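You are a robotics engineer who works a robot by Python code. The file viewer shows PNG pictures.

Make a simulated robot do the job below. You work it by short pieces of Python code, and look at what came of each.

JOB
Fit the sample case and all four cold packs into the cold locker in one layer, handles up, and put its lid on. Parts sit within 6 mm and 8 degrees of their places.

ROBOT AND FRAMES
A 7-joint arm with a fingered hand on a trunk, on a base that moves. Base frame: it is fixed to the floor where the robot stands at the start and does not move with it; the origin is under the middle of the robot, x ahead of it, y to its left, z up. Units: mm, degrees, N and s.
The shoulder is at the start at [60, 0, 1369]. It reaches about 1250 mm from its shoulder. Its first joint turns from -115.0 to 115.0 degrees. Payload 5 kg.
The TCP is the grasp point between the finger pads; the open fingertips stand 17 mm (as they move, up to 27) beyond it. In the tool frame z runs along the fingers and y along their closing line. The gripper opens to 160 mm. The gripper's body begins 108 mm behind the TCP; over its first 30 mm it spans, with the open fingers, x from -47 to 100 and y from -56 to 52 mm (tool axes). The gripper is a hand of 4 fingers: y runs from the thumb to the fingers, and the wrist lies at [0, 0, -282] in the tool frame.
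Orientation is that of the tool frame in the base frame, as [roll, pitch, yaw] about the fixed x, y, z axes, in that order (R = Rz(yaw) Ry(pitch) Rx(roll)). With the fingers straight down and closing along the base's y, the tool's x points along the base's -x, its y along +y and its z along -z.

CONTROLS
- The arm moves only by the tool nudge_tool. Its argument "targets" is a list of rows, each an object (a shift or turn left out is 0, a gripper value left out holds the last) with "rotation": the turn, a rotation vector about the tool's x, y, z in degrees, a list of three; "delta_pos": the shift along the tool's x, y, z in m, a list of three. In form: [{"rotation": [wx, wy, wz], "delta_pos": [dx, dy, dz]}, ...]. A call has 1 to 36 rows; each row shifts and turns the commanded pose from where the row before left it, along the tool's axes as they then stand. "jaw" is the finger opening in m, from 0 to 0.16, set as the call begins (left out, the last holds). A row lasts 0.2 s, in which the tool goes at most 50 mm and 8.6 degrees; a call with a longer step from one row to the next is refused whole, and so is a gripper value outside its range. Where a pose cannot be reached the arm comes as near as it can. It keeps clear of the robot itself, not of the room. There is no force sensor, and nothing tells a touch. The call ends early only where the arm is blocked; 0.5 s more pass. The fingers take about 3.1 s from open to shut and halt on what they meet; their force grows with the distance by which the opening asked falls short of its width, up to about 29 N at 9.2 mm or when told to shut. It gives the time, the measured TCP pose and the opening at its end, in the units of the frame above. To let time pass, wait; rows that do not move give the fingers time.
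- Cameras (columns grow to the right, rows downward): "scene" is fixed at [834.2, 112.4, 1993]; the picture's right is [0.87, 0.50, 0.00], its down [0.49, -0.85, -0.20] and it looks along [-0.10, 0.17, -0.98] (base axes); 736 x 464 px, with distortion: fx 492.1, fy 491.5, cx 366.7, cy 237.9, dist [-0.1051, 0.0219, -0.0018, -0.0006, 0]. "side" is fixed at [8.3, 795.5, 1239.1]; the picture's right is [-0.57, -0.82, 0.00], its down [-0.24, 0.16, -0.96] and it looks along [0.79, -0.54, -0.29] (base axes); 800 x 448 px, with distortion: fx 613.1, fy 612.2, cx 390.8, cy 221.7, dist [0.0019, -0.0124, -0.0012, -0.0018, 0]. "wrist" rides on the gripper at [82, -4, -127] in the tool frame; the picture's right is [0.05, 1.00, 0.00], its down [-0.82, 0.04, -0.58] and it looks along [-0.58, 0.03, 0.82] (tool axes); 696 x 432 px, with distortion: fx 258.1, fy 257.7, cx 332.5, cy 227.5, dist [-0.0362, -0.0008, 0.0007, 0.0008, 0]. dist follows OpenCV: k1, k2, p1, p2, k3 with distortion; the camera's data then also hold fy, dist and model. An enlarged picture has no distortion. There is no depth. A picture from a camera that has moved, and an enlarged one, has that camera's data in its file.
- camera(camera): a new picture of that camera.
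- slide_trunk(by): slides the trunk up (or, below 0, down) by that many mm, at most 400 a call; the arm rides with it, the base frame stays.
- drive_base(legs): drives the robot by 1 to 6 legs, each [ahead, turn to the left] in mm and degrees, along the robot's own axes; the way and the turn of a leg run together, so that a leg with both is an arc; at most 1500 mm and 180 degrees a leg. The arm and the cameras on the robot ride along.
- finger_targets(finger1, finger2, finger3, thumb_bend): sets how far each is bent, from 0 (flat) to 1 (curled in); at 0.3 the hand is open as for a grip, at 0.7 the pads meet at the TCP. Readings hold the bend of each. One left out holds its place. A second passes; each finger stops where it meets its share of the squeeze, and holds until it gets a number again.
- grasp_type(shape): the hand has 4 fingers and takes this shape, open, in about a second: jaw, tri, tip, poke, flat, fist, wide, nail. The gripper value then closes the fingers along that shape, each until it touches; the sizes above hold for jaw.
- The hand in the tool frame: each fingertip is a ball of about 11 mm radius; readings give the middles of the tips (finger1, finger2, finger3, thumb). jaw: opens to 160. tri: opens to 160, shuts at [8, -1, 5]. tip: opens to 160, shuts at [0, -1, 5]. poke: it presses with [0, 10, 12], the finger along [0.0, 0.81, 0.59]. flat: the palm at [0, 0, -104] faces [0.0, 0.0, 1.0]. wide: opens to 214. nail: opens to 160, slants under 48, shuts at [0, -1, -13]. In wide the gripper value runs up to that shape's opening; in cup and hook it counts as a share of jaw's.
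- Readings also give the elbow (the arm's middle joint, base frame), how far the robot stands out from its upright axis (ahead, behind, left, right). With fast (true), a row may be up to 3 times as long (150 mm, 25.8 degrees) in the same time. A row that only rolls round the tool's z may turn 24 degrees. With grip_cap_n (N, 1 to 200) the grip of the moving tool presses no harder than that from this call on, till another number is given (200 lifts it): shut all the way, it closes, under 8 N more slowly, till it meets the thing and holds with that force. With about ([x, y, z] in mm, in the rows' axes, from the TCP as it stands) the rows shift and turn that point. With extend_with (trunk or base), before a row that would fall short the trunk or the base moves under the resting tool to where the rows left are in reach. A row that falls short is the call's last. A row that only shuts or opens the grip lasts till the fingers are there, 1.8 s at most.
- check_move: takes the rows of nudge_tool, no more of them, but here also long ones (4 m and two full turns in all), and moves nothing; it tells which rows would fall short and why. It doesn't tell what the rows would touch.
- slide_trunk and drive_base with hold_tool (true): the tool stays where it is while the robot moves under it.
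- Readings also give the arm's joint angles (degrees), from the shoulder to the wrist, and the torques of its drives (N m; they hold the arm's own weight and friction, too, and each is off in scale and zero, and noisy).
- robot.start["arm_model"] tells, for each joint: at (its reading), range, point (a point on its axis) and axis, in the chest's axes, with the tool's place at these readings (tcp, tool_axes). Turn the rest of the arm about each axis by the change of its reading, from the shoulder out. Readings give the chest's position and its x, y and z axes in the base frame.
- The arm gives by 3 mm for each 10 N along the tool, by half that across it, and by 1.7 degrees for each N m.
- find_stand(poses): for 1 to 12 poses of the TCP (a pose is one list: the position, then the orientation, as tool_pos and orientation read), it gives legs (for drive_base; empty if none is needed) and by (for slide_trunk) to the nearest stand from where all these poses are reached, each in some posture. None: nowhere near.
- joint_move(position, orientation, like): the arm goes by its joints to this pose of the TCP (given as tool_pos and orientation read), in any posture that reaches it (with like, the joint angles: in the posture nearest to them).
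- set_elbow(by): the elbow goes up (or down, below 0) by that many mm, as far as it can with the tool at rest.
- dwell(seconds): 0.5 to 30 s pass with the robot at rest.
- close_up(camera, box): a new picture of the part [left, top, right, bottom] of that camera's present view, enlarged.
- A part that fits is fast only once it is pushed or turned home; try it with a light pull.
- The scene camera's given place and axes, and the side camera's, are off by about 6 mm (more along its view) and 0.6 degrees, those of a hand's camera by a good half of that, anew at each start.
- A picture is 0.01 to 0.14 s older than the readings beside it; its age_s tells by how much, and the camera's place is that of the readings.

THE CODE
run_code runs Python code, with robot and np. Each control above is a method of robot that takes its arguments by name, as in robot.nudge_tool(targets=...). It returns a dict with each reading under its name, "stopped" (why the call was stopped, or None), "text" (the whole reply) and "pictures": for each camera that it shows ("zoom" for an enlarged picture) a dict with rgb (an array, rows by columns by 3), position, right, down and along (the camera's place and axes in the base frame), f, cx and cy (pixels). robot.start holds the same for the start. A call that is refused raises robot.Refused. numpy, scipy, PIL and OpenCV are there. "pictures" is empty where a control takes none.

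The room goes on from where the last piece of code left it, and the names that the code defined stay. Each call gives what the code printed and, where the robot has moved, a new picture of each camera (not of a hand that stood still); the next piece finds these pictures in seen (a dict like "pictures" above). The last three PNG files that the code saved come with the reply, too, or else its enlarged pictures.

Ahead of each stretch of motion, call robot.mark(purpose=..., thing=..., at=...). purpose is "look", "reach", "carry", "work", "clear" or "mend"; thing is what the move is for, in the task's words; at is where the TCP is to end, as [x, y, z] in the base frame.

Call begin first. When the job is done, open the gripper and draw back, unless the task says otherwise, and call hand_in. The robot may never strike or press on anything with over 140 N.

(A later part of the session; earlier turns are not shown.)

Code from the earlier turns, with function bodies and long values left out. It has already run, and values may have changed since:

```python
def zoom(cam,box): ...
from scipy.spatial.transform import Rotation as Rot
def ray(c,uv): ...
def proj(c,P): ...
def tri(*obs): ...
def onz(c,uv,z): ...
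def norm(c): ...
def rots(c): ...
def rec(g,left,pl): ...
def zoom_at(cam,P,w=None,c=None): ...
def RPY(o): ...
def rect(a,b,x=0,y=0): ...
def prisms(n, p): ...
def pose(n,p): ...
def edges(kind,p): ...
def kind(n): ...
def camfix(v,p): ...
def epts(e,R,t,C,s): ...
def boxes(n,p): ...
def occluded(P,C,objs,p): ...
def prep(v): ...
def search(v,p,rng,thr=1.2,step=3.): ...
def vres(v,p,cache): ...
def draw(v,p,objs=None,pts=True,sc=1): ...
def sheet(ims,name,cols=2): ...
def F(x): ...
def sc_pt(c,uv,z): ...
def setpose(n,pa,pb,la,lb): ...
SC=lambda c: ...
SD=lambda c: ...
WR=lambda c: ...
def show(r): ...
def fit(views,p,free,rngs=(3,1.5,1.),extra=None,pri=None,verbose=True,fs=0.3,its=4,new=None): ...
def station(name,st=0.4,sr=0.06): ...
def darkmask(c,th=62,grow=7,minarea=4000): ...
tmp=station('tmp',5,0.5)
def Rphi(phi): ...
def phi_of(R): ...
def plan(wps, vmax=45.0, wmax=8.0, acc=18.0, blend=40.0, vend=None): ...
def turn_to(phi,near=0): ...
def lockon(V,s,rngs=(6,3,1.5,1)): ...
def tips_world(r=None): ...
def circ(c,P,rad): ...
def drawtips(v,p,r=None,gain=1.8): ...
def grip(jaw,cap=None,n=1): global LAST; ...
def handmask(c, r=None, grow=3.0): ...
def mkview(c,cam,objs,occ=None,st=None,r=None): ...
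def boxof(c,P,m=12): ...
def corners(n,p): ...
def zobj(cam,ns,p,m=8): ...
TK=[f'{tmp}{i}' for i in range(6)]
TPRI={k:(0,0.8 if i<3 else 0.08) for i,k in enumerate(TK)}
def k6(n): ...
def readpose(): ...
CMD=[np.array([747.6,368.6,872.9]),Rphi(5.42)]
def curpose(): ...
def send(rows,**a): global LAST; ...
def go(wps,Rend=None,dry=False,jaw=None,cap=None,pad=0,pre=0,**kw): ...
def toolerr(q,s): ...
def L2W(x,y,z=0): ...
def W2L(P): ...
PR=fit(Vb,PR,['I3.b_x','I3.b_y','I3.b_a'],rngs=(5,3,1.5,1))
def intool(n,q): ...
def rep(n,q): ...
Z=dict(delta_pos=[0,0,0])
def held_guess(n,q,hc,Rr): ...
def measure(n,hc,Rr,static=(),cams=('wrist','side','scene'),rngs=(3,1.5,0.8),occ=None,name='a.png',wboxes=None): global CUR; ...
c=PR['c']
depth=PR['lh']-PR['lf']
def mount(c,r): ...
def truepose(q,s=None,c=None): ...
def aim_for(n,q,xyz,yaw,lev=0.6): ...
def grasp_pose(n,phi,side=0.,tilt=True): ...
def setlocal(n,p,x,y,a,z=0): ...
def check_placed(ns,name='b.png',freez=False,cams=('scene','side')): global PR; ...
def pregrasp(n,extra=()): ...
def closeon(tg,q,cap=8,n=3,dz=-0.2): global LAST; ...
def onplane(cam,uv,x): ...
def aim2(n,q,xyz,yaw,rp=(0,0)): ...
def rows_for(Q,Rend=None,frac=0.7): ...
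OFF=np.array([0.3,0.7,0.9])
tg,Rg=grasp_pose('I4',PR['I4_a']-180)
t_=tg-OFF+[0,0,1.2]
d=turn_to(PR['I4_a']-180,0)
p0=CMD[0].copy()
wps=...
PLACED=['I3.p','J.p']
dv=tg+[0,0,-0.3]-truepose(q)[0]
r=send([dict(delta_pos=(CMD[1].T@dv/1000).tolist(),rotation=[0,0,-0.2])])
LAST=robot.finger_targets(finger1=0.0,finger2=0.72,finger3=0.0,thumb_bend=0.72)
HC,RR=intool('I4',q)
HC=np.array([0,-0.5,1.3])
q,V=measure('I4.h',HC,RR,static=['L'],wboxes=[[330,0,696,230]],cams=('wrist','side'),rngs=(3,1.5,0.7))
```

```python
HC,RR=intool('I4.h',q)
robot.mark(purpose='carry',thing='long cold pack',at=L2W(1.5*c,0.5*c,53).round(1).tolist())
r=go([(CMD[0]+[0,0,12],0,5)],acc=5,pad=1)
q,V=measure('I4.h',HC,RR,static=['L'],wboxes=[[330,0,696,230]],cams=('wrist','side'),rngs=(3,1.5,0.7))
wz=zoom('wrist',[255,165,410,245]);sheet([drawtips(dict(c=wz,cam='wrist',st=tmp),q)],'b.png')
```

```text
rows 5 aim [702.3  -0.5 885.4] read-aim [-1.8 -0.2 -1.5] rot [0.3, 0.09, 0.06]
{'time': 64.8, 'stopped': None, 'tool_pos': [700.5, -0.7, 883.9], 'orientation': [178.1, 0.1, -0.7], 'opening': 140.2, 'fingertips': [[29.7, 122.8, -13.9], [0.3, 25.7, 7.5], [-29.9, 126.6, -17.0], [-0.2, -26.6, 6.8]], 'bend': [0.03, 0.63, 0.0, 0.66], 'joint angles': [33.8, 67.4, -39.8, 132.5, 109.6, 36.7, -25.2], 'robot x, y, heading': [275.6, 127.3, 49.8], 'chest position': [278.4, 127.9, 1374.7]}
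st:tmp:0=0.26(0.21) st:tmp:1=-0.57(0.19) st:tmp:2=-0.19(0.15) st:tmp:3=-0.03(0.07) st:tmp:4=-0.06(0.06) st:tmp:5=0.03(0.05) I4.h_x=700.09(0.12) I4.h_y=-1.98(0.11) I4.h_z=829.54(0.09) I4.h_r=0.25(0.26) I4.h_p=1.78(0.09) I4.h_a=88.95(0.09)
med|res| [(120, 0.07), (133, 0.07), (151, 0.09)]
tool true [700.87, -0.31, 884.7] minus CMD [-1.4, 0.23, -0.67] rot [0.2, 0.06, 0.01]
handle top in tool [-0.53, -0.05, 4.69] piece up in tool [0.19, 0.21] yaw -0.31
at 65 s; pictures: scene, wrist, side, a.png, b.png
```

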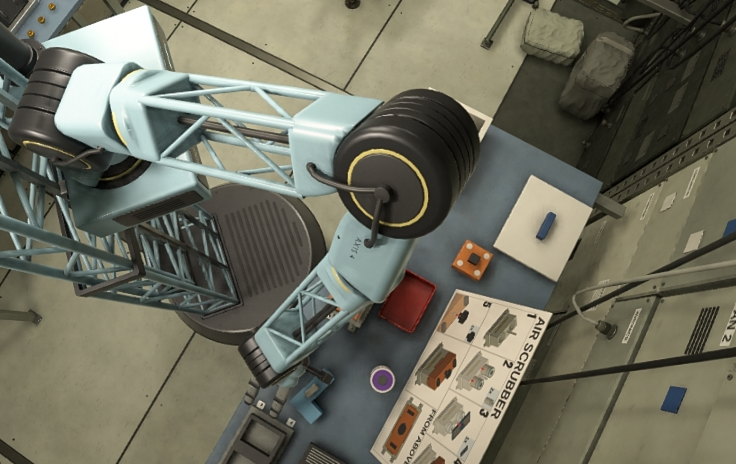

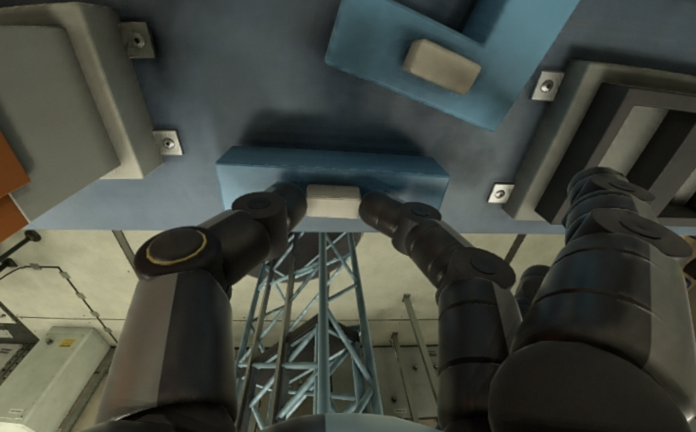

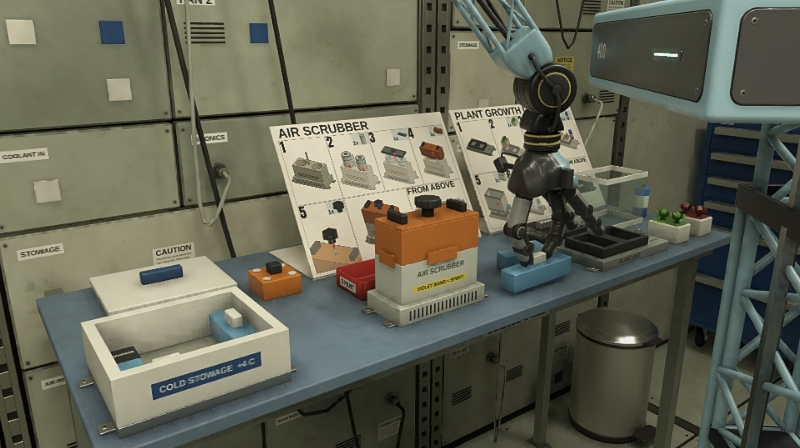

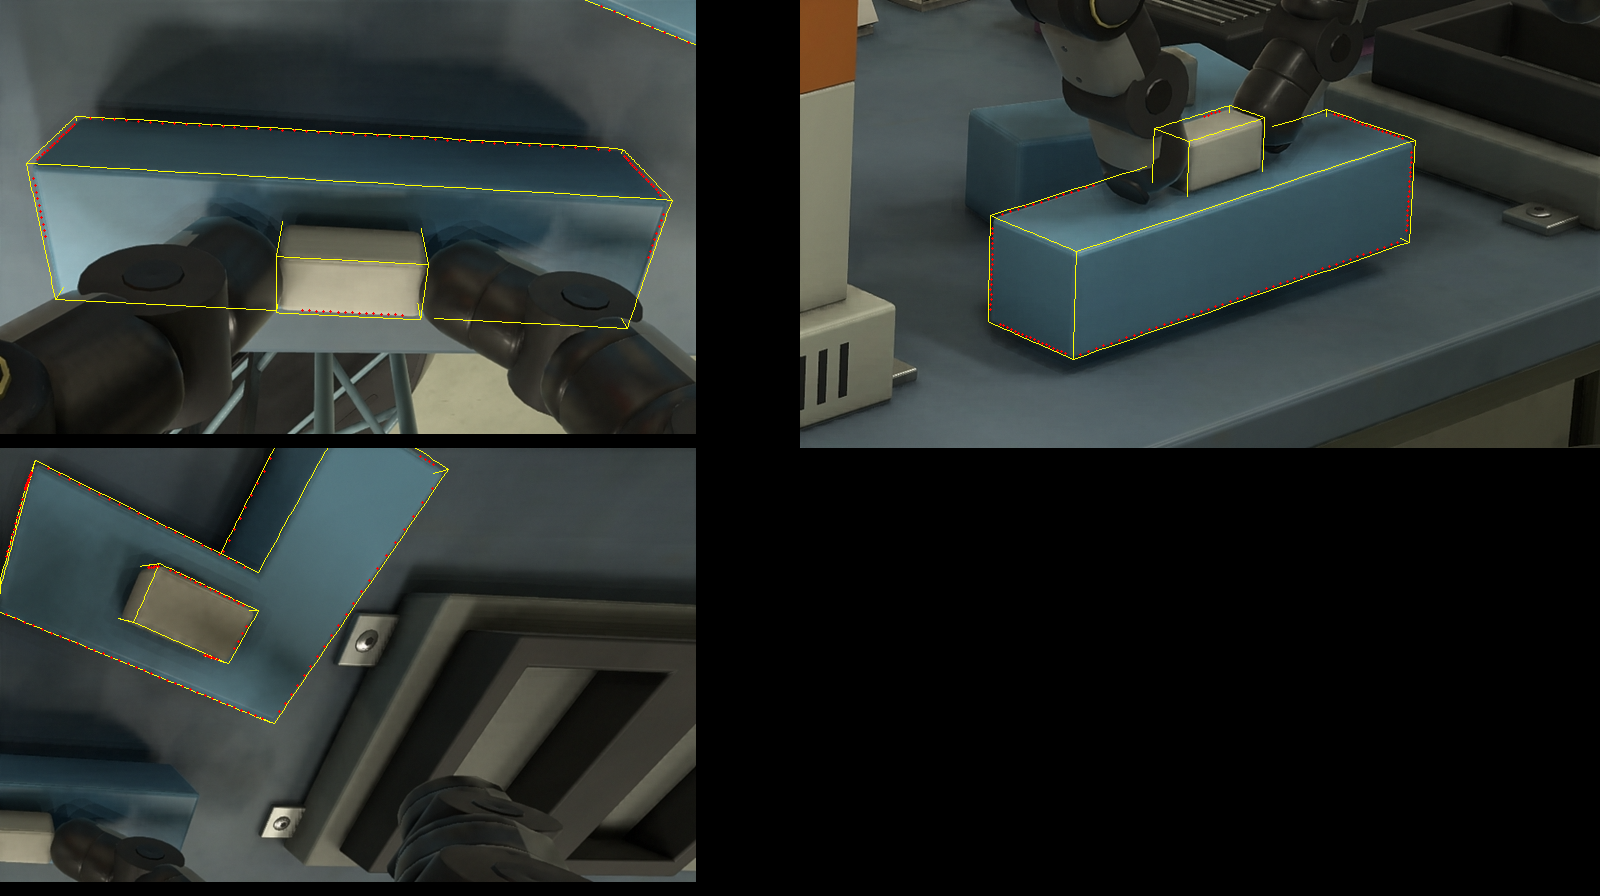

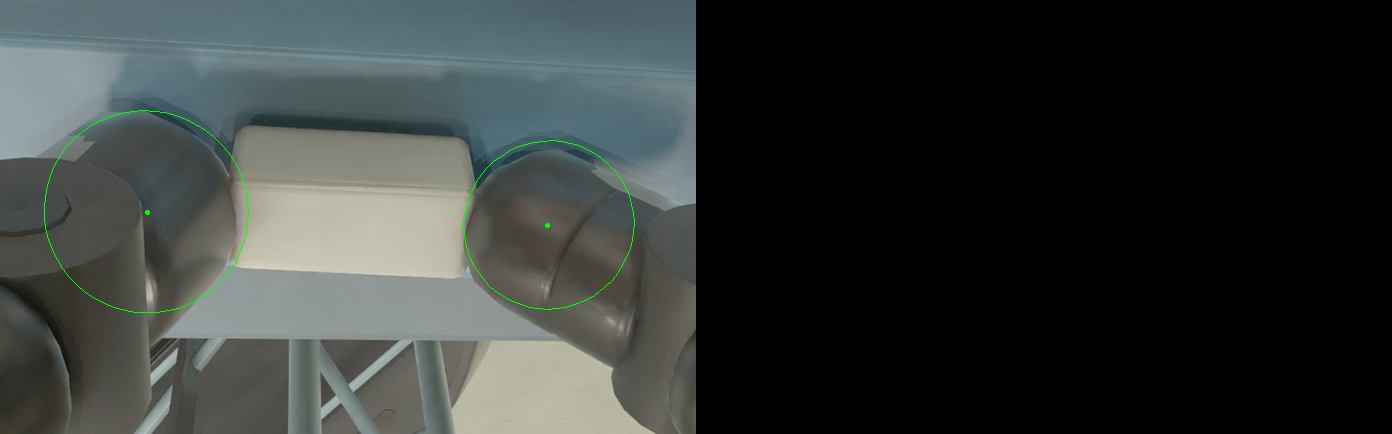

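```python
HC,RR=intool('I4.h',q)
LAST=robot.finger_targets(finger1=0.0);show(LAST)
q,V=measure('I4.h',HC,RR,static=['L'],wboxes=[[330,0,696,230]],cams=('wrist','side'),rngs=(2,1,0.7))
```

```text
{'time': 65.6, 'stopped': None, 'tool_pos': [700.8, -0.9, 883.6], 'orientation': [178.1, 0.1, -0.7], 'opening': 140.3, 'fingertips': [[29.7, 122.8, -13.9], [0.3, 25.7, 7.5], [-29.9, 126.6, -17.0], [0.1, -27.2, 7.9]], 'bend': [0.03, 0.63, 0.0, 0.66], 'joint angles': [33.9, 67.4, -39.8, 132.5, 109.6, 36.7, -25.2], 'robot x, y, heading': [275.6, 127.3, 49.8], 'chest position': [278.6, 127.8, 1374.7]}
st:tmp:0=0.36(0.21) st:tmp:1=-0.66(0.19) st:tmp:2=-0.19(0.15) st:tmp:3=-0.04(0.07) st:tmp:4=-0.03(0.06) st:tmp:5=-0.02(0.05) I4.h_x=700.60(0.12) I4.h_y=-2.64(0.10) I4.h_z=828.59(0.09) I4.h_r=-0.07(0.25) I4.h_p=2.08(0.09) I4.h_a=89.01(0.08)
med|res| [(122, 0.12), (134, 0.05), (151, 0.06)]
tool true [701.08, -0.69, 884.5] minus CMD [-1.19, -0.16, -0.87] rot [0.21, 0.09, 0.08]
handle top in tool [-0.5, -0.07, 5.45] piece up in tool [-0.16, -0.09] yaw -0.32
at 66 s; pictures: scene, wrist, side, a.png
```

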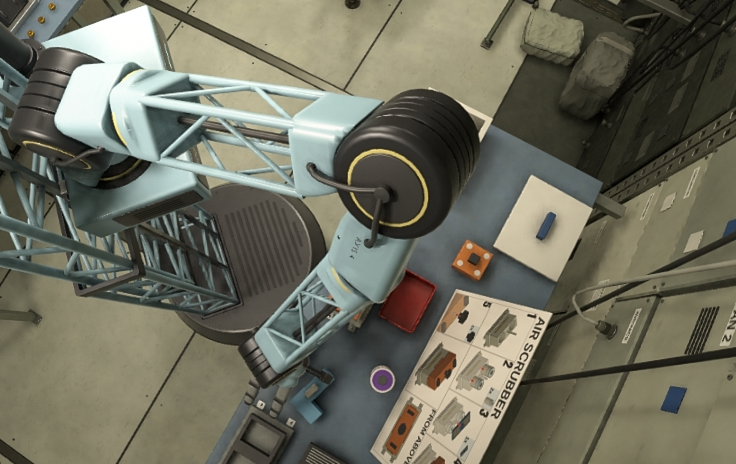

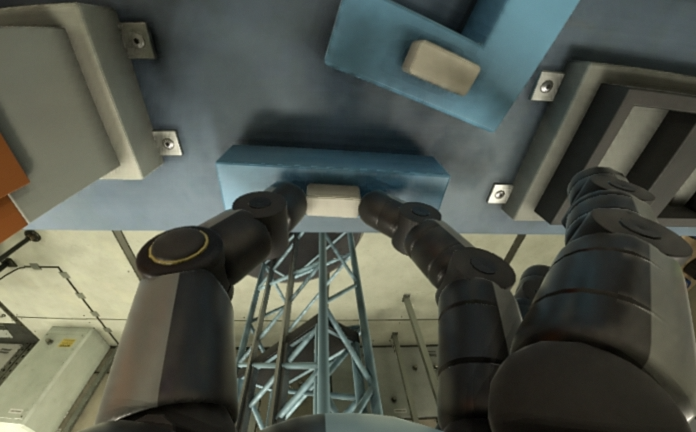

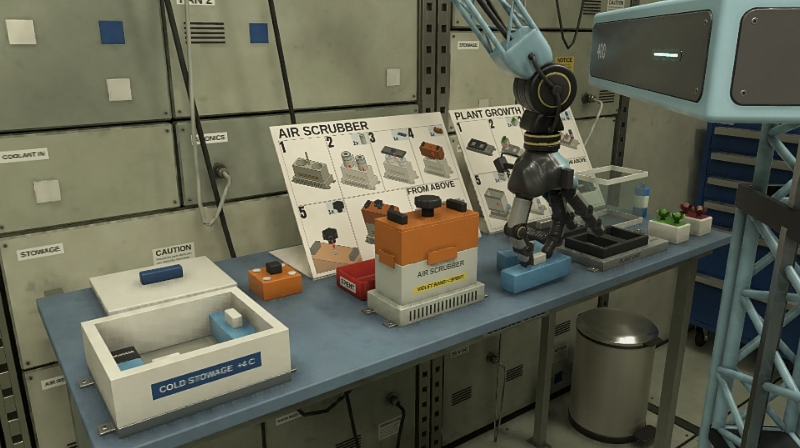

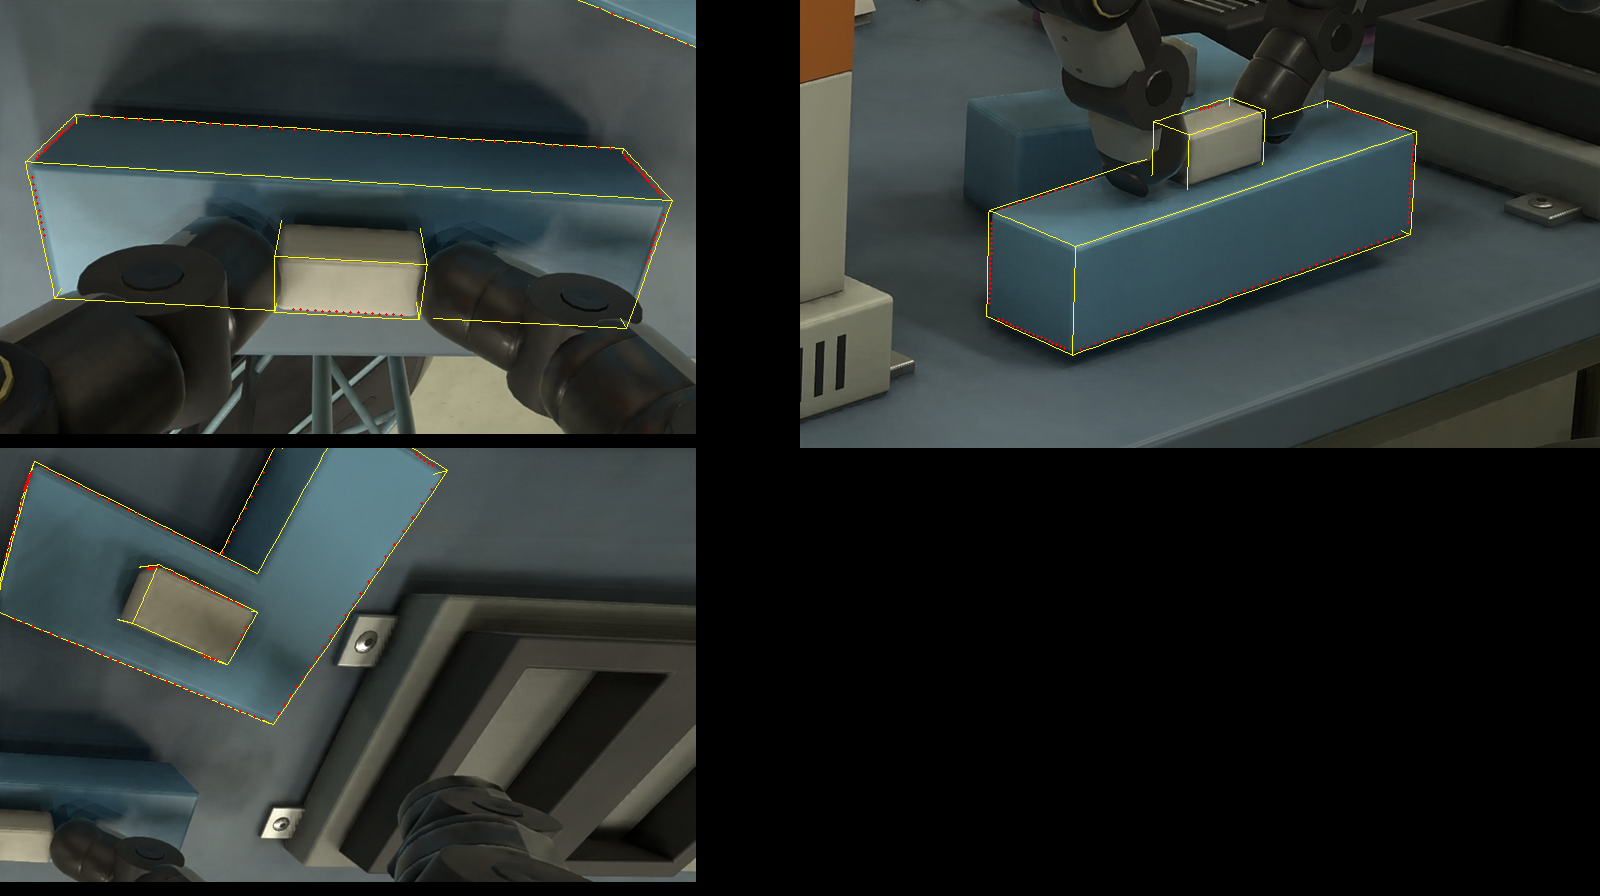

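```python
robot.mark(purpose='mend',thing='long cold pack',at=tg.round(1).tolist())
up=lambda v:dict(delta_pos=(CMD[1].T@np.array(v,float)/1000).tolist())
r=send([up([0,0.5,-3.2]),up([0,0.5,-2.8])]);show(r)
r=send([Z,Z,Z,up([0,0,-2.0]),up([0,0,-2.2])],jaw=0.041);show(r)
CUR={c_:robot.camera(camera=c_)['pictures'][c_] for c_ in ('wrist','scene','side')}
PR.update({'I4.b_x':700.3,'I4.b_y':-1.,'I4.b_a':89.})
V=[mkview(zobj('wrist',['I4.b'],PR),'wrist',['I4.b'],st=tmp),mkview(zoom('wrist',[330,0,696,230]),'wrist',['L'],st=tmp),mkview(zobj('side',['I4.b'],PR),'side',['I4.b'])]
q=fit(V,PR,TK+['I4.b_x','I4.b_y','I4.b_a'],rngs=(3,1.5,0.7),pri=TPRI);rep('I4.b',q)
PR.update({k:q[k] for k in ['I4.b_x','I4.b_y','I4.b_a']})
sheet([draw(v,q) for v in V],'a.png')
```

```text
{'time': 66.3, 'stopped': None, 'tool_pos': [700.5, -0.2, 878.4], 'orientation': [178.0, 0.2, -0.7], 'opening': 140.0, 'fingertips': [[29.7, 122.8, -13.9], [0.3, 25.7, 7.5], [-29.9, 126.6, -17.0], [0.1, -27.2, 7.9]], 'bend': [0.03, 0.63, 0.0, 0.66], 'joint angles': [33.9, 68.2, -39.5, 132.2, 110.4, 36.9, -25.6], 'robot x, y, heading': [275.6, 127.3, 49.8], 'chest position': [278.6, 127.9, 1374.7]}
{'time': 68.7, 'stopped': None, 'tool_pos': [701.1, 0.5, 873.4], 'orientation': [178.1, 0.2, -0.7], 'opening': 41.4, 'fingertips': [[30.4, 123.8, -13.8], [-0.4, 32.0, 6.2], [-30.2, 125.2, -14.6], [0.2, -34.0, 3.7]], 'bend': [0.01, 0.6, 0.01, 0.6], 'joint angles': [33.9, 68.6, -39.2, 131.9, 110.9, 36.9, -25.7], 'robot x, y, heading': [275.6, 127.3, 49.8], 'chest position': [278.7, 127.6, 1374.7]}
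st:tmp:0=0.62(0.18) st:tmp:1=-1.07(0.18) st:tmp:2=-0.59(0.13) st:tmp:3=0.01(0.07) st:tmp:4=-0.01(0.06) st:tmp:5=0.06(0.05) I4.b_x=700.36(0.07) I4.b_y=-0.49(0.09) I4.b_a=89.01(0.08)
med|res| [(133, 0.08), (151, 0.06), (136, 0.07)]
tool true [701.55, -0.0, 874.4] minus CMD [-0.72, -0.47, -0.78] rot [0.27, 0.09, 0.08]
handle top in tool [-1.18, 0.43, 2.08] piece up in tool [-0.1, 1.94] yaw -0.31
at 69 s; pictures: scene, wrist, side, a.png
```

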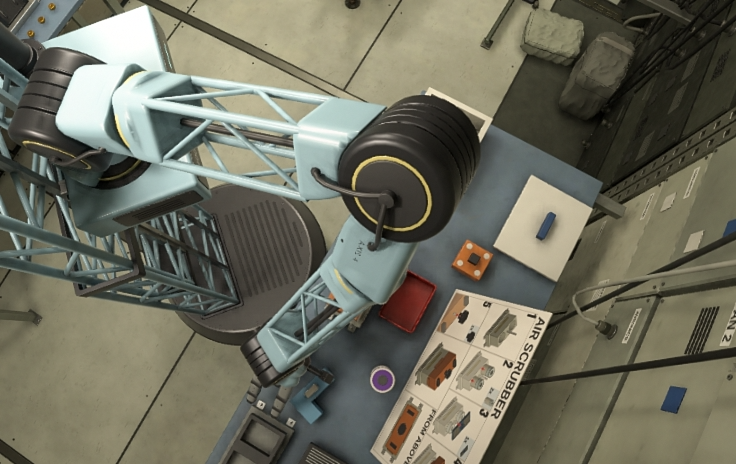

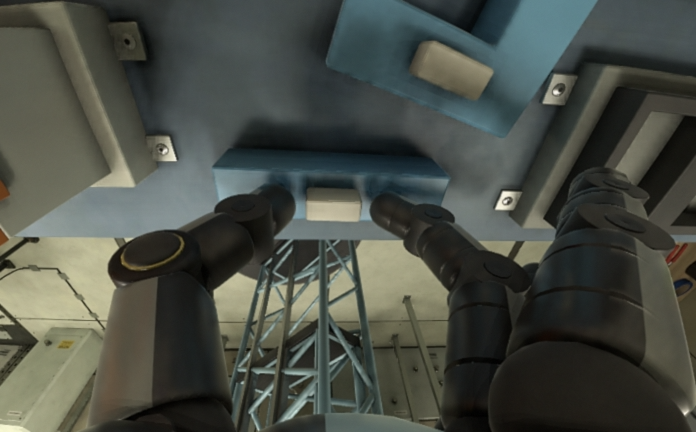

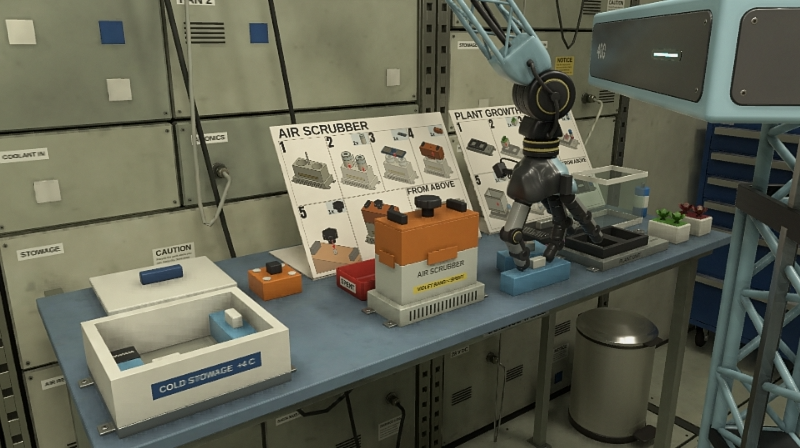

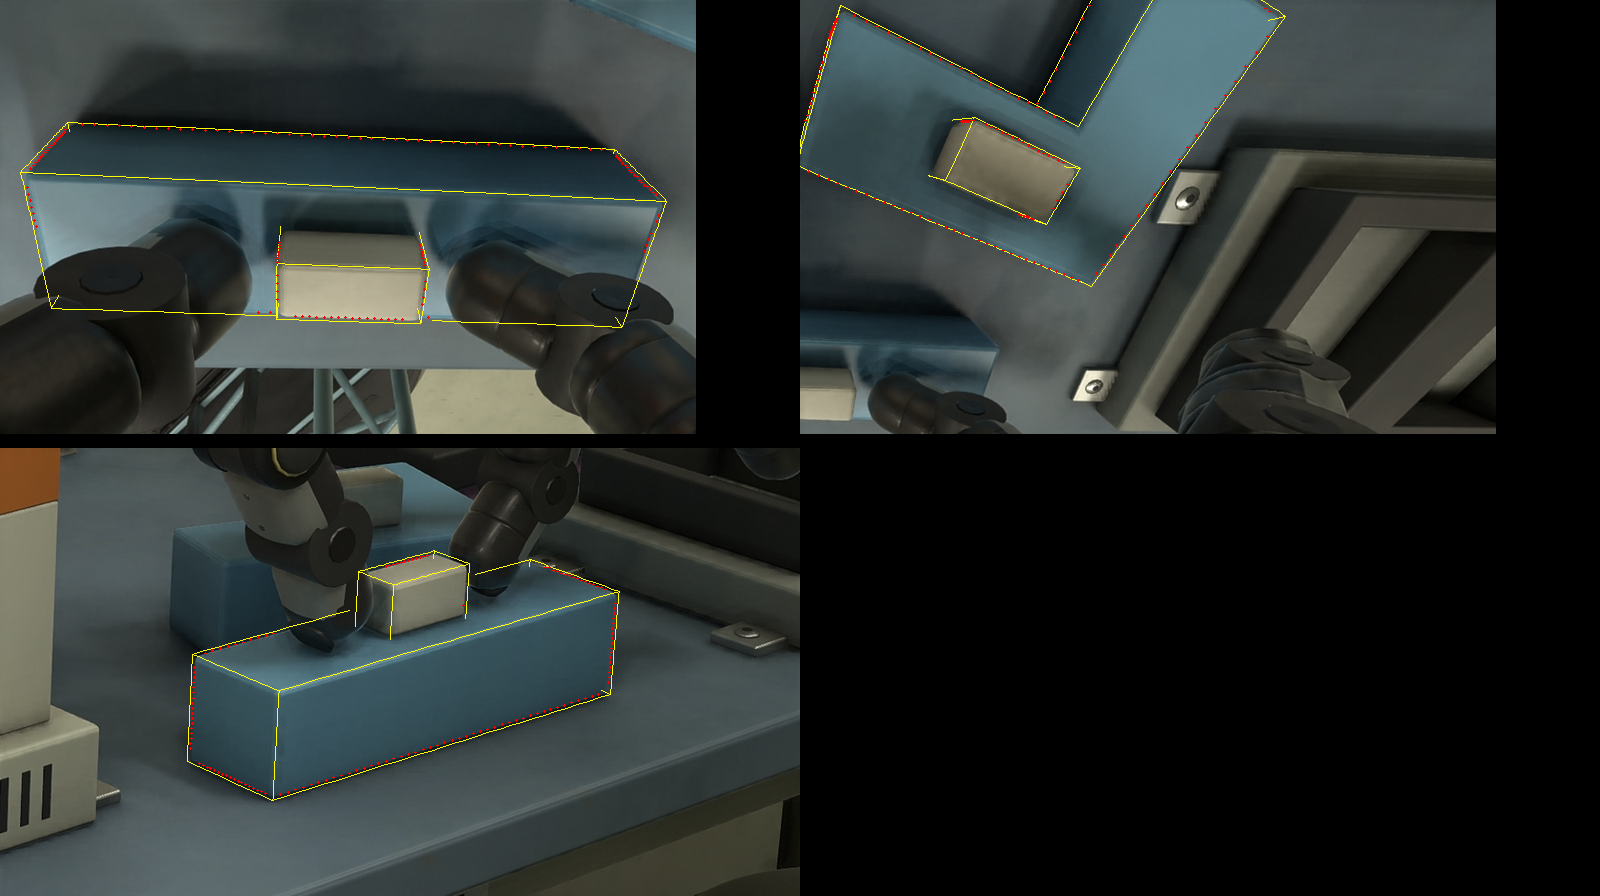

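```python
tg,Rg=grasp_pose('I4.b',PR['I4.b_a']-180)
closeon(tg,q,n=2,dz=-0.5)
HC,RR=intool('I4.b',q);HC=np.array([0,-0.6,1.3])
robot.mark(purpose='carry',thing='long cold pack',at=L2W(1.5*c,0.5*c,53).round(1).tolist())
r=go([(CMD[0]+[0,0,10],0,6)],acc=6)
q1,V=measure('I4.h',HC,RR,static=['L'],wboxes=[[330,0,696,230]],cams=('wrist','side'),rngs=(3,1.5,0.7))
HC,RR=intool('I4.h',q1)
LAST=robot.finger_targets(finger1=0.0,finger3=0.0);show(LAST)
q,V=measure('I4.h',HC,RR,static=['L'],wboxes=[[330,0,696,230]],cams=('wrist','side'),rngs=(2,1,0.7))
```

```text
corr [-1.2 -0.8 -1.2]
{'time': 69.7, 'stopped': None, 'tool_pos': [700.6, -0.6, 874.6], 'orientation': [178.2, 0.2, -0.7], 'opening': 29.2, 'fingertips': [[30.4, 123.8, -13.8], [-0.3, 24.5, 5.7], [-29.9, 123.5, -13.9], [-0.2, -27.2, 4.4]], 'bend': [0.01, 0.63, 0.01, 0.63], 'joint angles': [34.1, 68.7, -39.2, 132.0, 111.0, 37.1, -26.0], 'robot x, y, heading': [275.6, 127.3, 49.8], 'chest position': [278.5, 128.0, 1374.7]}
{'time': 70.6, 'stopped': None, 'tool_pos': [699.7, 0.3, 873.0], 'orientation': [178.0, 0.1, -0.7], 'opening': 140.2, 'fingertips': [[30.4, 123.8, -13.8], [0.3, 23.7, 6.2], [-30.6, 125.7, -15.8], [0.6, -27.0, 3.0]], 'bend': [0.01, 0.63, 0.0, 0.62], 'joint angles': [34.0, 68.8, -39.2, 132.0, 111.2, 37.1, -26.0], 'robot x, y, heading': [275.6, 127.3, 49.8], 'chest position': [278.5, 127.8, 1374.7]}
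rows 3 aim [701.1  -0.3 884. ] read-aim [-0.6 -0.7 -1.3] rot [0.4, 0.09, 0.06]
{'time': 71.7, 'stopped': None, 'tool_pos': [700.5, -1.0, 882.7], 'orientation': [178.2, 0.1, -0.7], 'opening': 140.2, 'fingertips': [[30.4, 123.8, -13.8], [0.3, 23.7, 6.2], [-30.6, 125.7, -15.8], [0.6, -27.0, 3.0]], 'bend': [0.01, 0.63, 0.0, 0.62], 'joint angles': [33.5, 67.9, -40.2, 132.5, 109.8, 37.3, -25.1], 'robot x, y, heading': [275.6, 127.3, 49.8], 'chest position': [278.6, 127.8, 1374.6]}
st:tmp:0=1.48(0.21) st:tmp:1=-0.71(0.19) st:tmp:2=-0.22(0.15) st:tmp:3=-0.02(0.07) st:tmp:4=-0.01(0.06) st:tmp:5=0.07(0.05) I4.h_x=700.52(0.12) I4.h_y=-0.42(0.10) I4.h_z=831.26(0.09) I4.h_r=0.03(0.25) I4.h_p=-0.44(0.09) I4.h_a=88.96(0.08)
med|res| [(119, 0.09), (133, 0.05), (149, 0.06)]
tool true [700.4, -0.92, 883.25] minus CMD [-0.68, -0.6, -0.77] rot [0.27, 0.04, 0.12]
handle top in tool [0.15, -0.16, 1.49] piece up in tool [-0.02, 2.38] yaw -0.39
{'time': 72.6, 'stopped': None, 'tool_pos': [700.0, -1.0, 882.4], 'orientation': [178.0, 0.1, -0.8], 'opening': 140.2, 'fingertips': [[30.4, 123.8, -13.8], [0.3, 23.7, 6.2], [-30.6, 125.7, -15.8], [0.6, -27.0, 3.0]], 'bend': [0.01, 0.63, 0.0, 0.62], 'joint angles': [33.5, 67.9, -40.2, 132.6, 109.9, 37.3, -25.2], 'robot x, y, heading': [275.6, 127.3, 49.8], 'chest position': [278.6, 127.8, 1374.6]}
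st:tmp:0=1.55(0.21) st:tmp:1=-0.70(0.19) st:tmp:2=-0.37(0.15) st:tmp:3=-0.03(0.07) st:tmp:4=-0.03(0.06) st:tmp:5=0.08(0.05) I4.h_x=700.03(0.12) I4.h_y=-0.31(0.10) I4.h_z=831.13(0.09) I4.h_r=0.11(0.26) I4.h_p=-0.45(0.09) I4.h_a=88.97(0.08)
med|res| [(120, 0.11), (133, 0.05), (149, 0.07)]
tool true [699.91, -0.85, 883.02] minus CMD [-1.17, -0.52, -1.0] rot [0.28, 0.07, 0.1]
handle top in tool [0.21, -0.19, 1.38] piece up in tool [0.03, 2.37] yaw -0.38
at 73 s; pictures: scene, wrist, side, a.png
```

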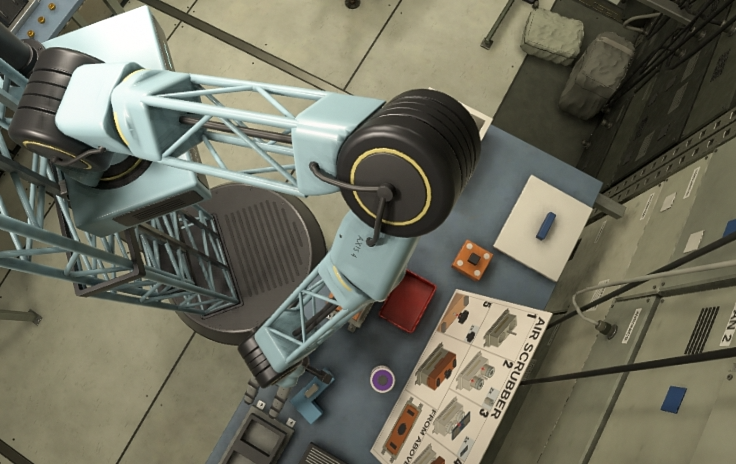

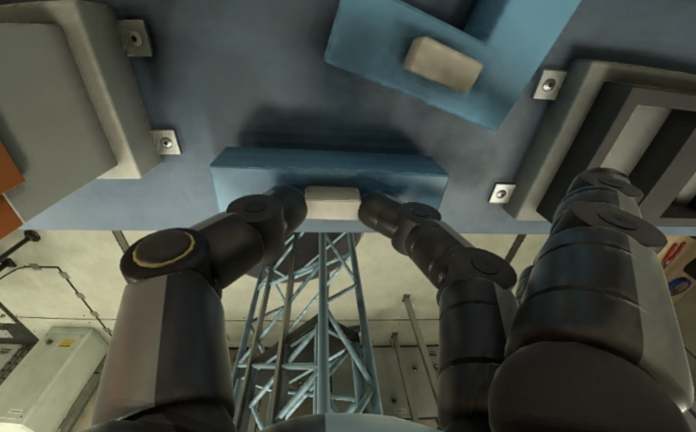

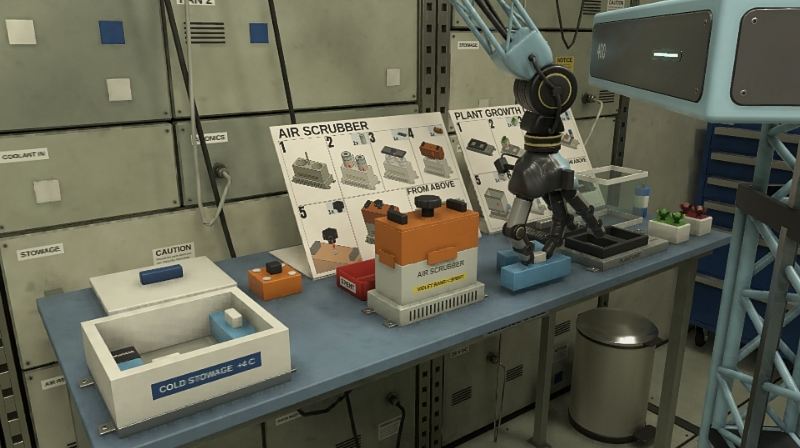

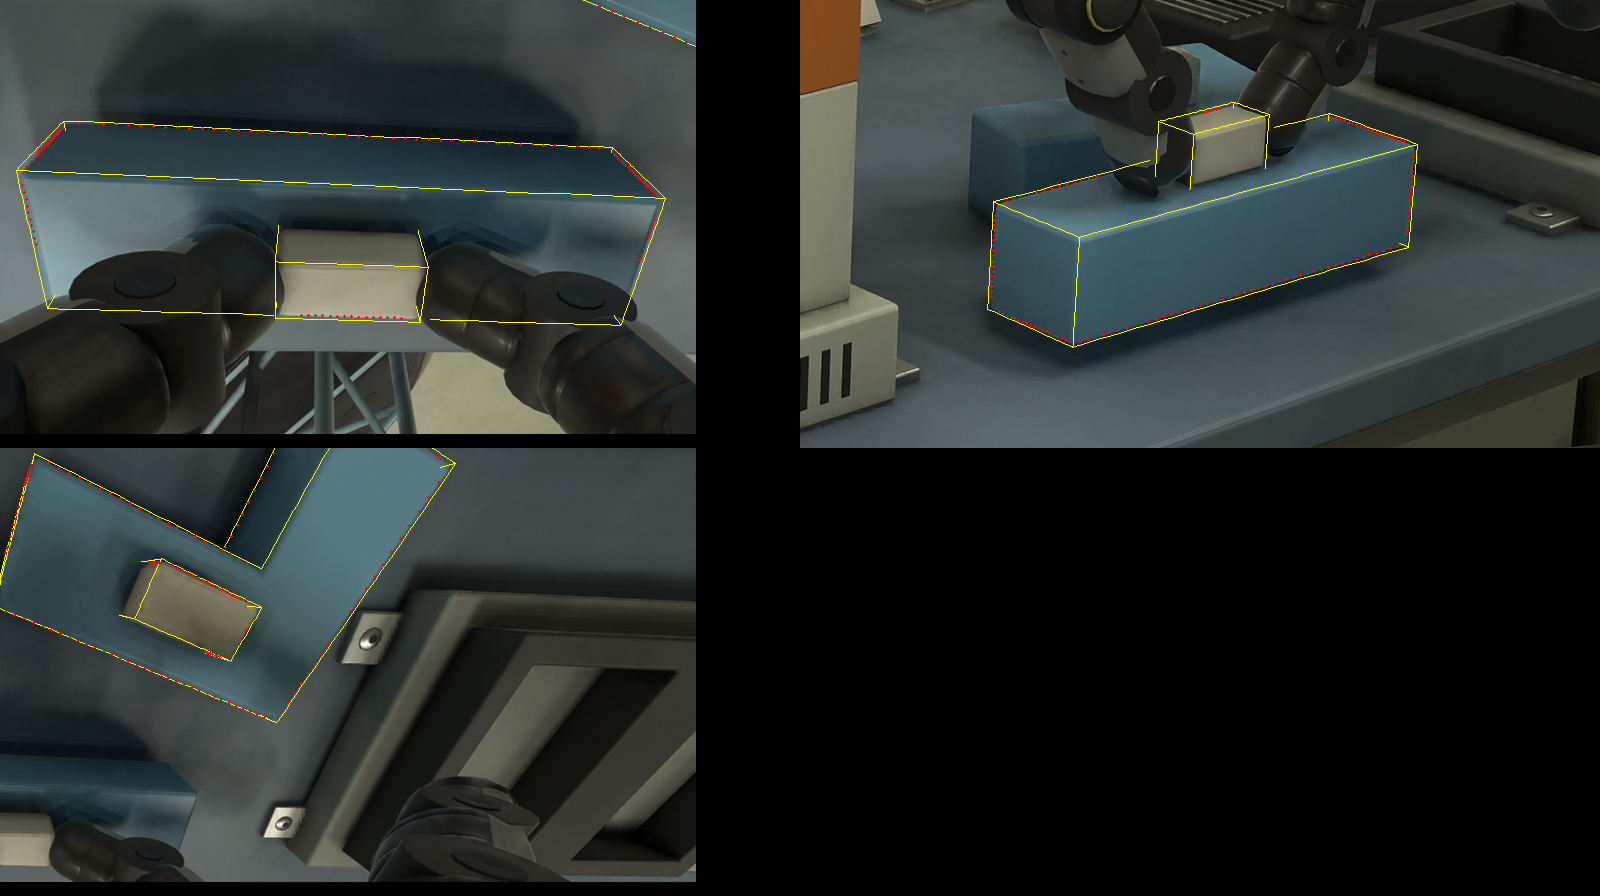

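```python
HC,RR=intool('I4.h',q)
def hover_for(xyz,yaw,off=(0.3,0.6,0.6),rp=(0,0)):
    Rp=RPY([rp[0],rp[1],PR['lock_a']+yaw]);Re=Rp@RR.T
    return L2W(*xyz)+Rp@np.array([0,0,PR['h']+PR['hh']])-Re@HC-np.array(off),Re
hov,Re=hover_for((54.1,17.8,depth+6),90);print(hov,Rot.from_matrix(Re).as_euler('xyz',degrees=True))
d=turn_to(phi_of(Re),0);p0=CMD[0].copy()
wps=[([p0[0],p0[1]+2,975],0,26,30),([706,50,1078],0,34,50),([760,370,1078],d*0.6,40,55),([hov[0],hov[1],985],d,36,22),(hov+[0,0,8],d,18,4),(hov,d,6)]
Q=go(wps,Re,acc=8,vmax=40,dry=True)
```

```text
[798.  623.4 952.1] [177.6  -0.    0.8]
[[ 701.1   -0.3  884.     0. ]
 [ 701.1   -0.2  887.8    0. ]
 [ 701.1    0.   899.     0. ]
 [ 701.1    0.4  917.7    0. ]
 [ 701.1    1.   942.4    0. ]
 [ 701.3    3.5  968.7    0. ]
 [ 702.2   12.3  997.5    0. ]
 [ 703.6   26.2 1027.3    0. ]
 [ 705.7   43.8 1055.6    0. ]
 [ 710.1   73.5 1074.3    0.1]
 [ 716.2  110.7 1078.     0.2]
 [ 722.7  148.9 1078.     0.3]
 [ 729.1  187.  1078.     0.4]
 [ 735.6  225.2 1078.     0.5]
 [ 742.   263.3 1078.     0.6]
 [ 748.4  301.5 1078.     0.7]
 [ 754.8  339.4 1077.1    0.9]
 [ 760.7  375.7 1072.1    1. ]
 [ 766.   410.  1063.1    1. ]
 [ 770.9  442.5 1051.4    1.1]
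 [ 775.7  474.9 1039.5    1.2]
 [ 780.6  507.3 1027.6    1.3]
 [ 785.4  539.6 1015.7    1.4]
 [ 790.3  572.  1003.9    1.4]
 [ 794.6  601.2  993.1    1.5]
 [ 797.6  620.9  980.6    1.6]
 [ 798.   623.4  964.7    1.6]
 [ 798.   623.4  955.7    1.6]
 [ 798.   623.4  952.1    1.6]]
every row is in reach
fingertips at the last pose, as now bent (base frame): [[829.0, 500.0, 972.0], [798.0, 599.0, 948.0], [769.0, 498.0, 974.0], [797.0, 650.0, 949.0]]
at 73 s; pictures: scene, wrist, side
```

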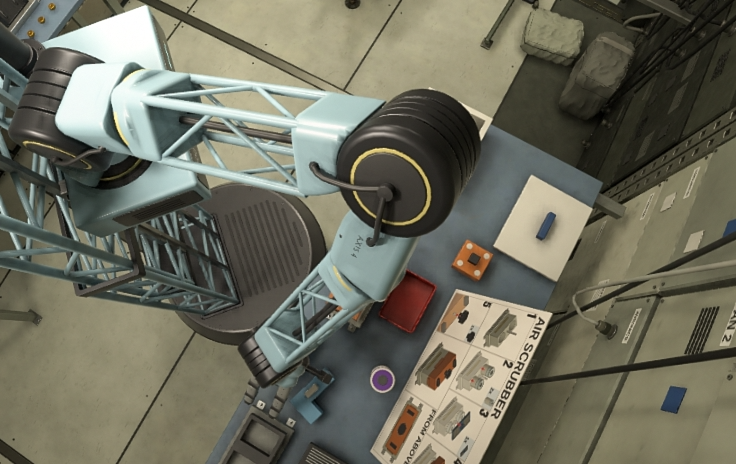

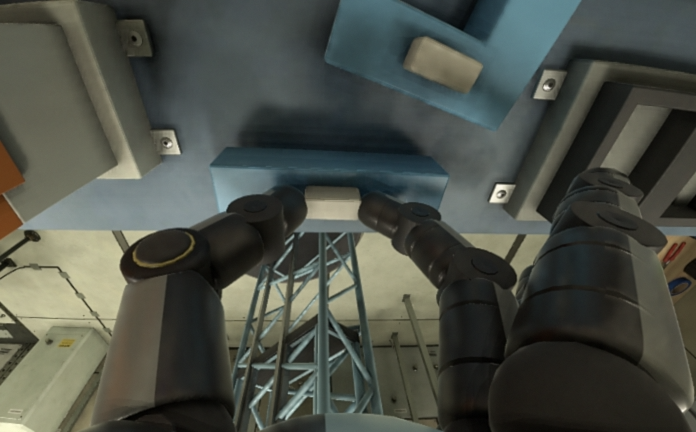

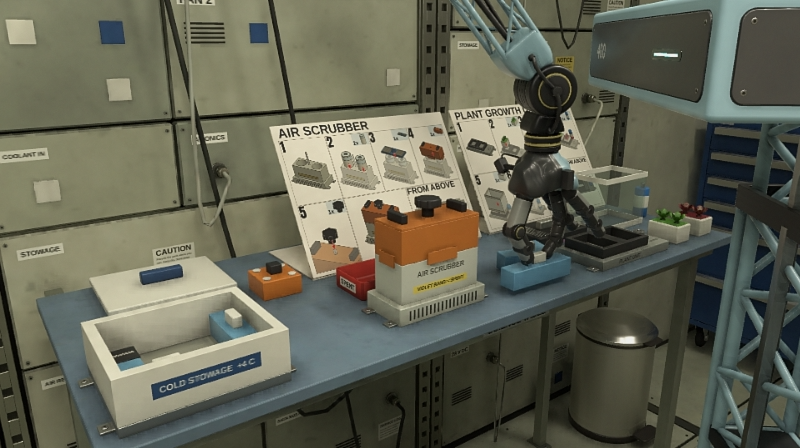

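```python
r=go(wps,Re,acc=8,vmax=40,pad=1)
q,V=measure('I4.h',HC,RR,static=['lock'],occ=['lock']+PLACED,wboxes=[[130,60,560,330]])
print('in locker',np.round(W2L(pose('I4.h',q)[1]),2))
```

```text
rows 29 aim [798.  623.4 952.1] read-aim [-0.8 -0.3 -0.7] rot [0.07, 0.03, -0.32]
{'time': 78.6, 'stopped': None, 'tool_pos': [797.2, 623.1, 951.4], 'orientation': [177.7, 0.0, 0.5], 'opening': 140.2, 'fingertips': [[30.8, 124.0, -15.0], [0.3, 23.7, 6.2], [-30.6, 125.7, -15.8], [0.6, -27.0, 3.0]], 'bend': [0.01, 0.63, 0.0, 0.62], 'joint angles': [-27.8, 67.0, -46.9, 100.9, 65.4, 46.0, 86.1], 'robot x, y, heading': [275.6, 127.3, 49.8], 'chest position': [277.8, 128.0, 1374.6]}
st:tmp:0=-0.11(0.21) st:tmp:1=-1.29(0.13) st:tmp:2=-1.12(0.06) st:tmp:3=-0.07(0.03) st:tmp:4=-0.02(0.05) st:tmp:5=-0.06(0.03) I4.h_x=798.48(0.12) I4.h_y=624.23(0.06) I4.h_z=900.55(0.07) I4.h_r=-0.10(0.24) I4.h_p=-0.22(0.10) I4.h_a=90.18(0.09)
med|res| [(256, 0.09), (146, 0.06), (20, 0.09), (338, 0.08)]
tool true [798.03, 623.8, 952.89] minus CMD [0.08, 0.41, 0.78] rot [0.15, -0.02, -0.33]
handle top in tool [0.35, -0.3, 1.83] piece up in tool [-0.05, 2.44] yaw -0.31
in locker [54.1 17.9 64.8]
at 79 s; pictures: scene, wrist, side, a.png
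```

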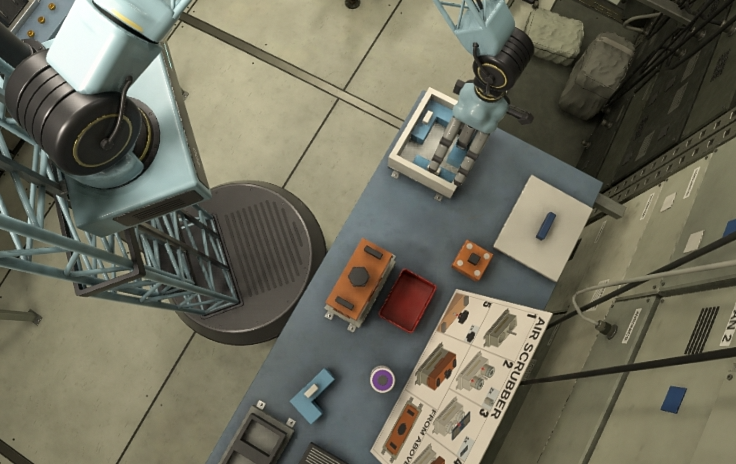

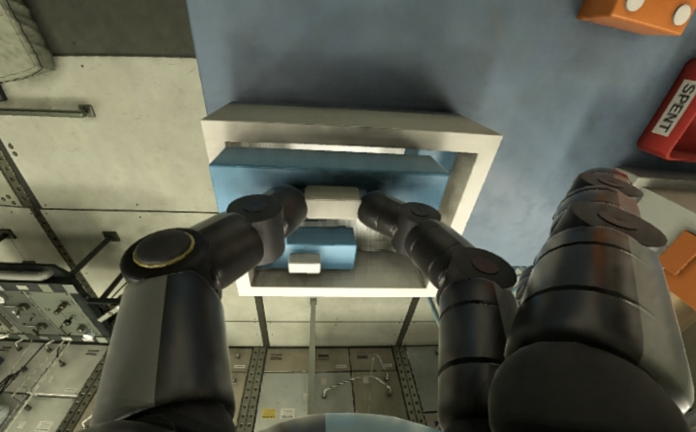

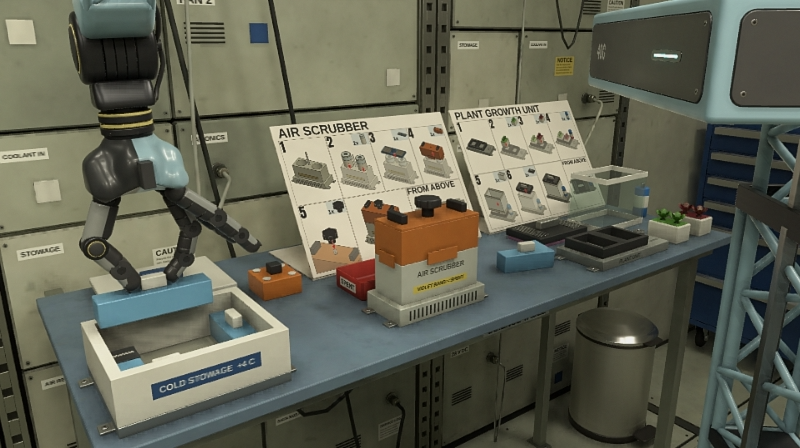

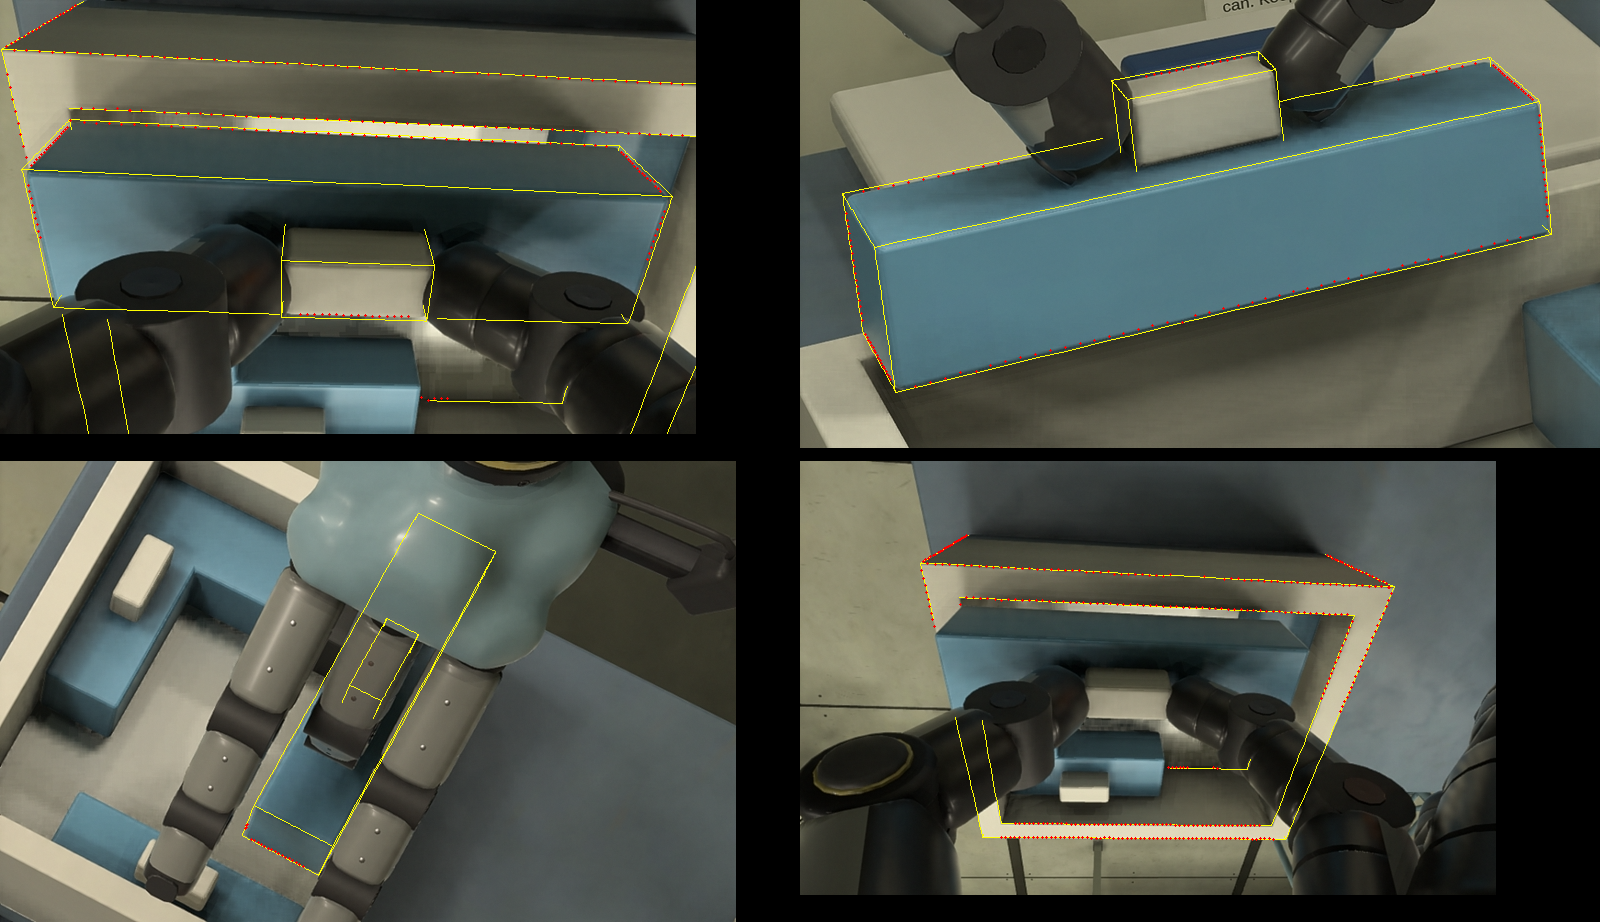

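```python
HC,RR=intool('I4.h',q)
rp=(0,0)
pe,Re,w=aim2('I4.h',q,(54.9,17.7,0.0),90,rp);print(pe,w)
pa,_,_=aim2('I4.h',q,(54.2,17.7,60),90,rp)
pm,_,_=aim2('I4.h',q,(54.35,17.6,14),90,rp)
Q=plan([(pa,w[2],4,1),(pm,w[2],8,4),(pe+[0,0,2.0],w[2],5,1.5),(pe,w[2],3)],acc=6,vmax=12)
r=send(rows_for(Q,Re,0.15)+[Z]);show(r)
q,V=measure('I4.h',HC,RR,static=['lock'],occ=['lock']+PLACED,wboxes=[[100,80,620,400]],rngs=(2,1.2,0.8))
print('in locker',np.round(W2L(pose('I4.h',q)[1]),2))
```

```text
[798.8 623.4 887.3] [-0.2  0.1  0.3]
{'time': 81.1, 'stopped': None, 'tool_pos': [798.7, 623.2, 888.2], 'orientation': [177.7, 0.0, 1.0], 'opening': 140.2, 'fingertips': [[30.8, 124.0, -15.0], [0.3, 23.7, 6.2], [-30.6, 125.7, -15.8], [0.6, -27.0, 3.0]], 'bend': [0.01, 0.63, 0.0, 0.62], 'joint angles': [-25.5, 72.2, -43.3, 98.0, 69.3, 42.9, 83.9], 'robot x, y, heading': [275.5, 127.3, 49.8], 'chest position': [279.6, 128.2, 1375.2]}
st:tmp:0=-0.67(0.22) st:tmp:1=-1.24(0.11) st:tmp:2=-1.24(0.08) st:tmp:3=-0.03(0.03) st:tmp:4=-0.11(0.05) st:tmp:5=0.05(0.03) I4.h_x=799.41(0.37) I4.h_y=623.94(0.11) I4.h_z=836.45(0.12) I4.h_r=0.05(0.52) I4.h_p=-0.24(0.25) I4.h_a=90.60(0.55)
med|res| [(86, 0.21), (84, 0.04), (286, 0.14)]
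tool true [798.91, 623.9, 888.66] minus CMD [0.07, 0.51, 1.38] rot [0.35, -0.08, -0.08]
handle top in tool [0.54, 0.11, 1.72] piece up in tool [0.05, 2.47] yaw -0.4
in locker [55.  17.6  0.7]
at 81 s; pictures: scene, wrist, side, a.png
```

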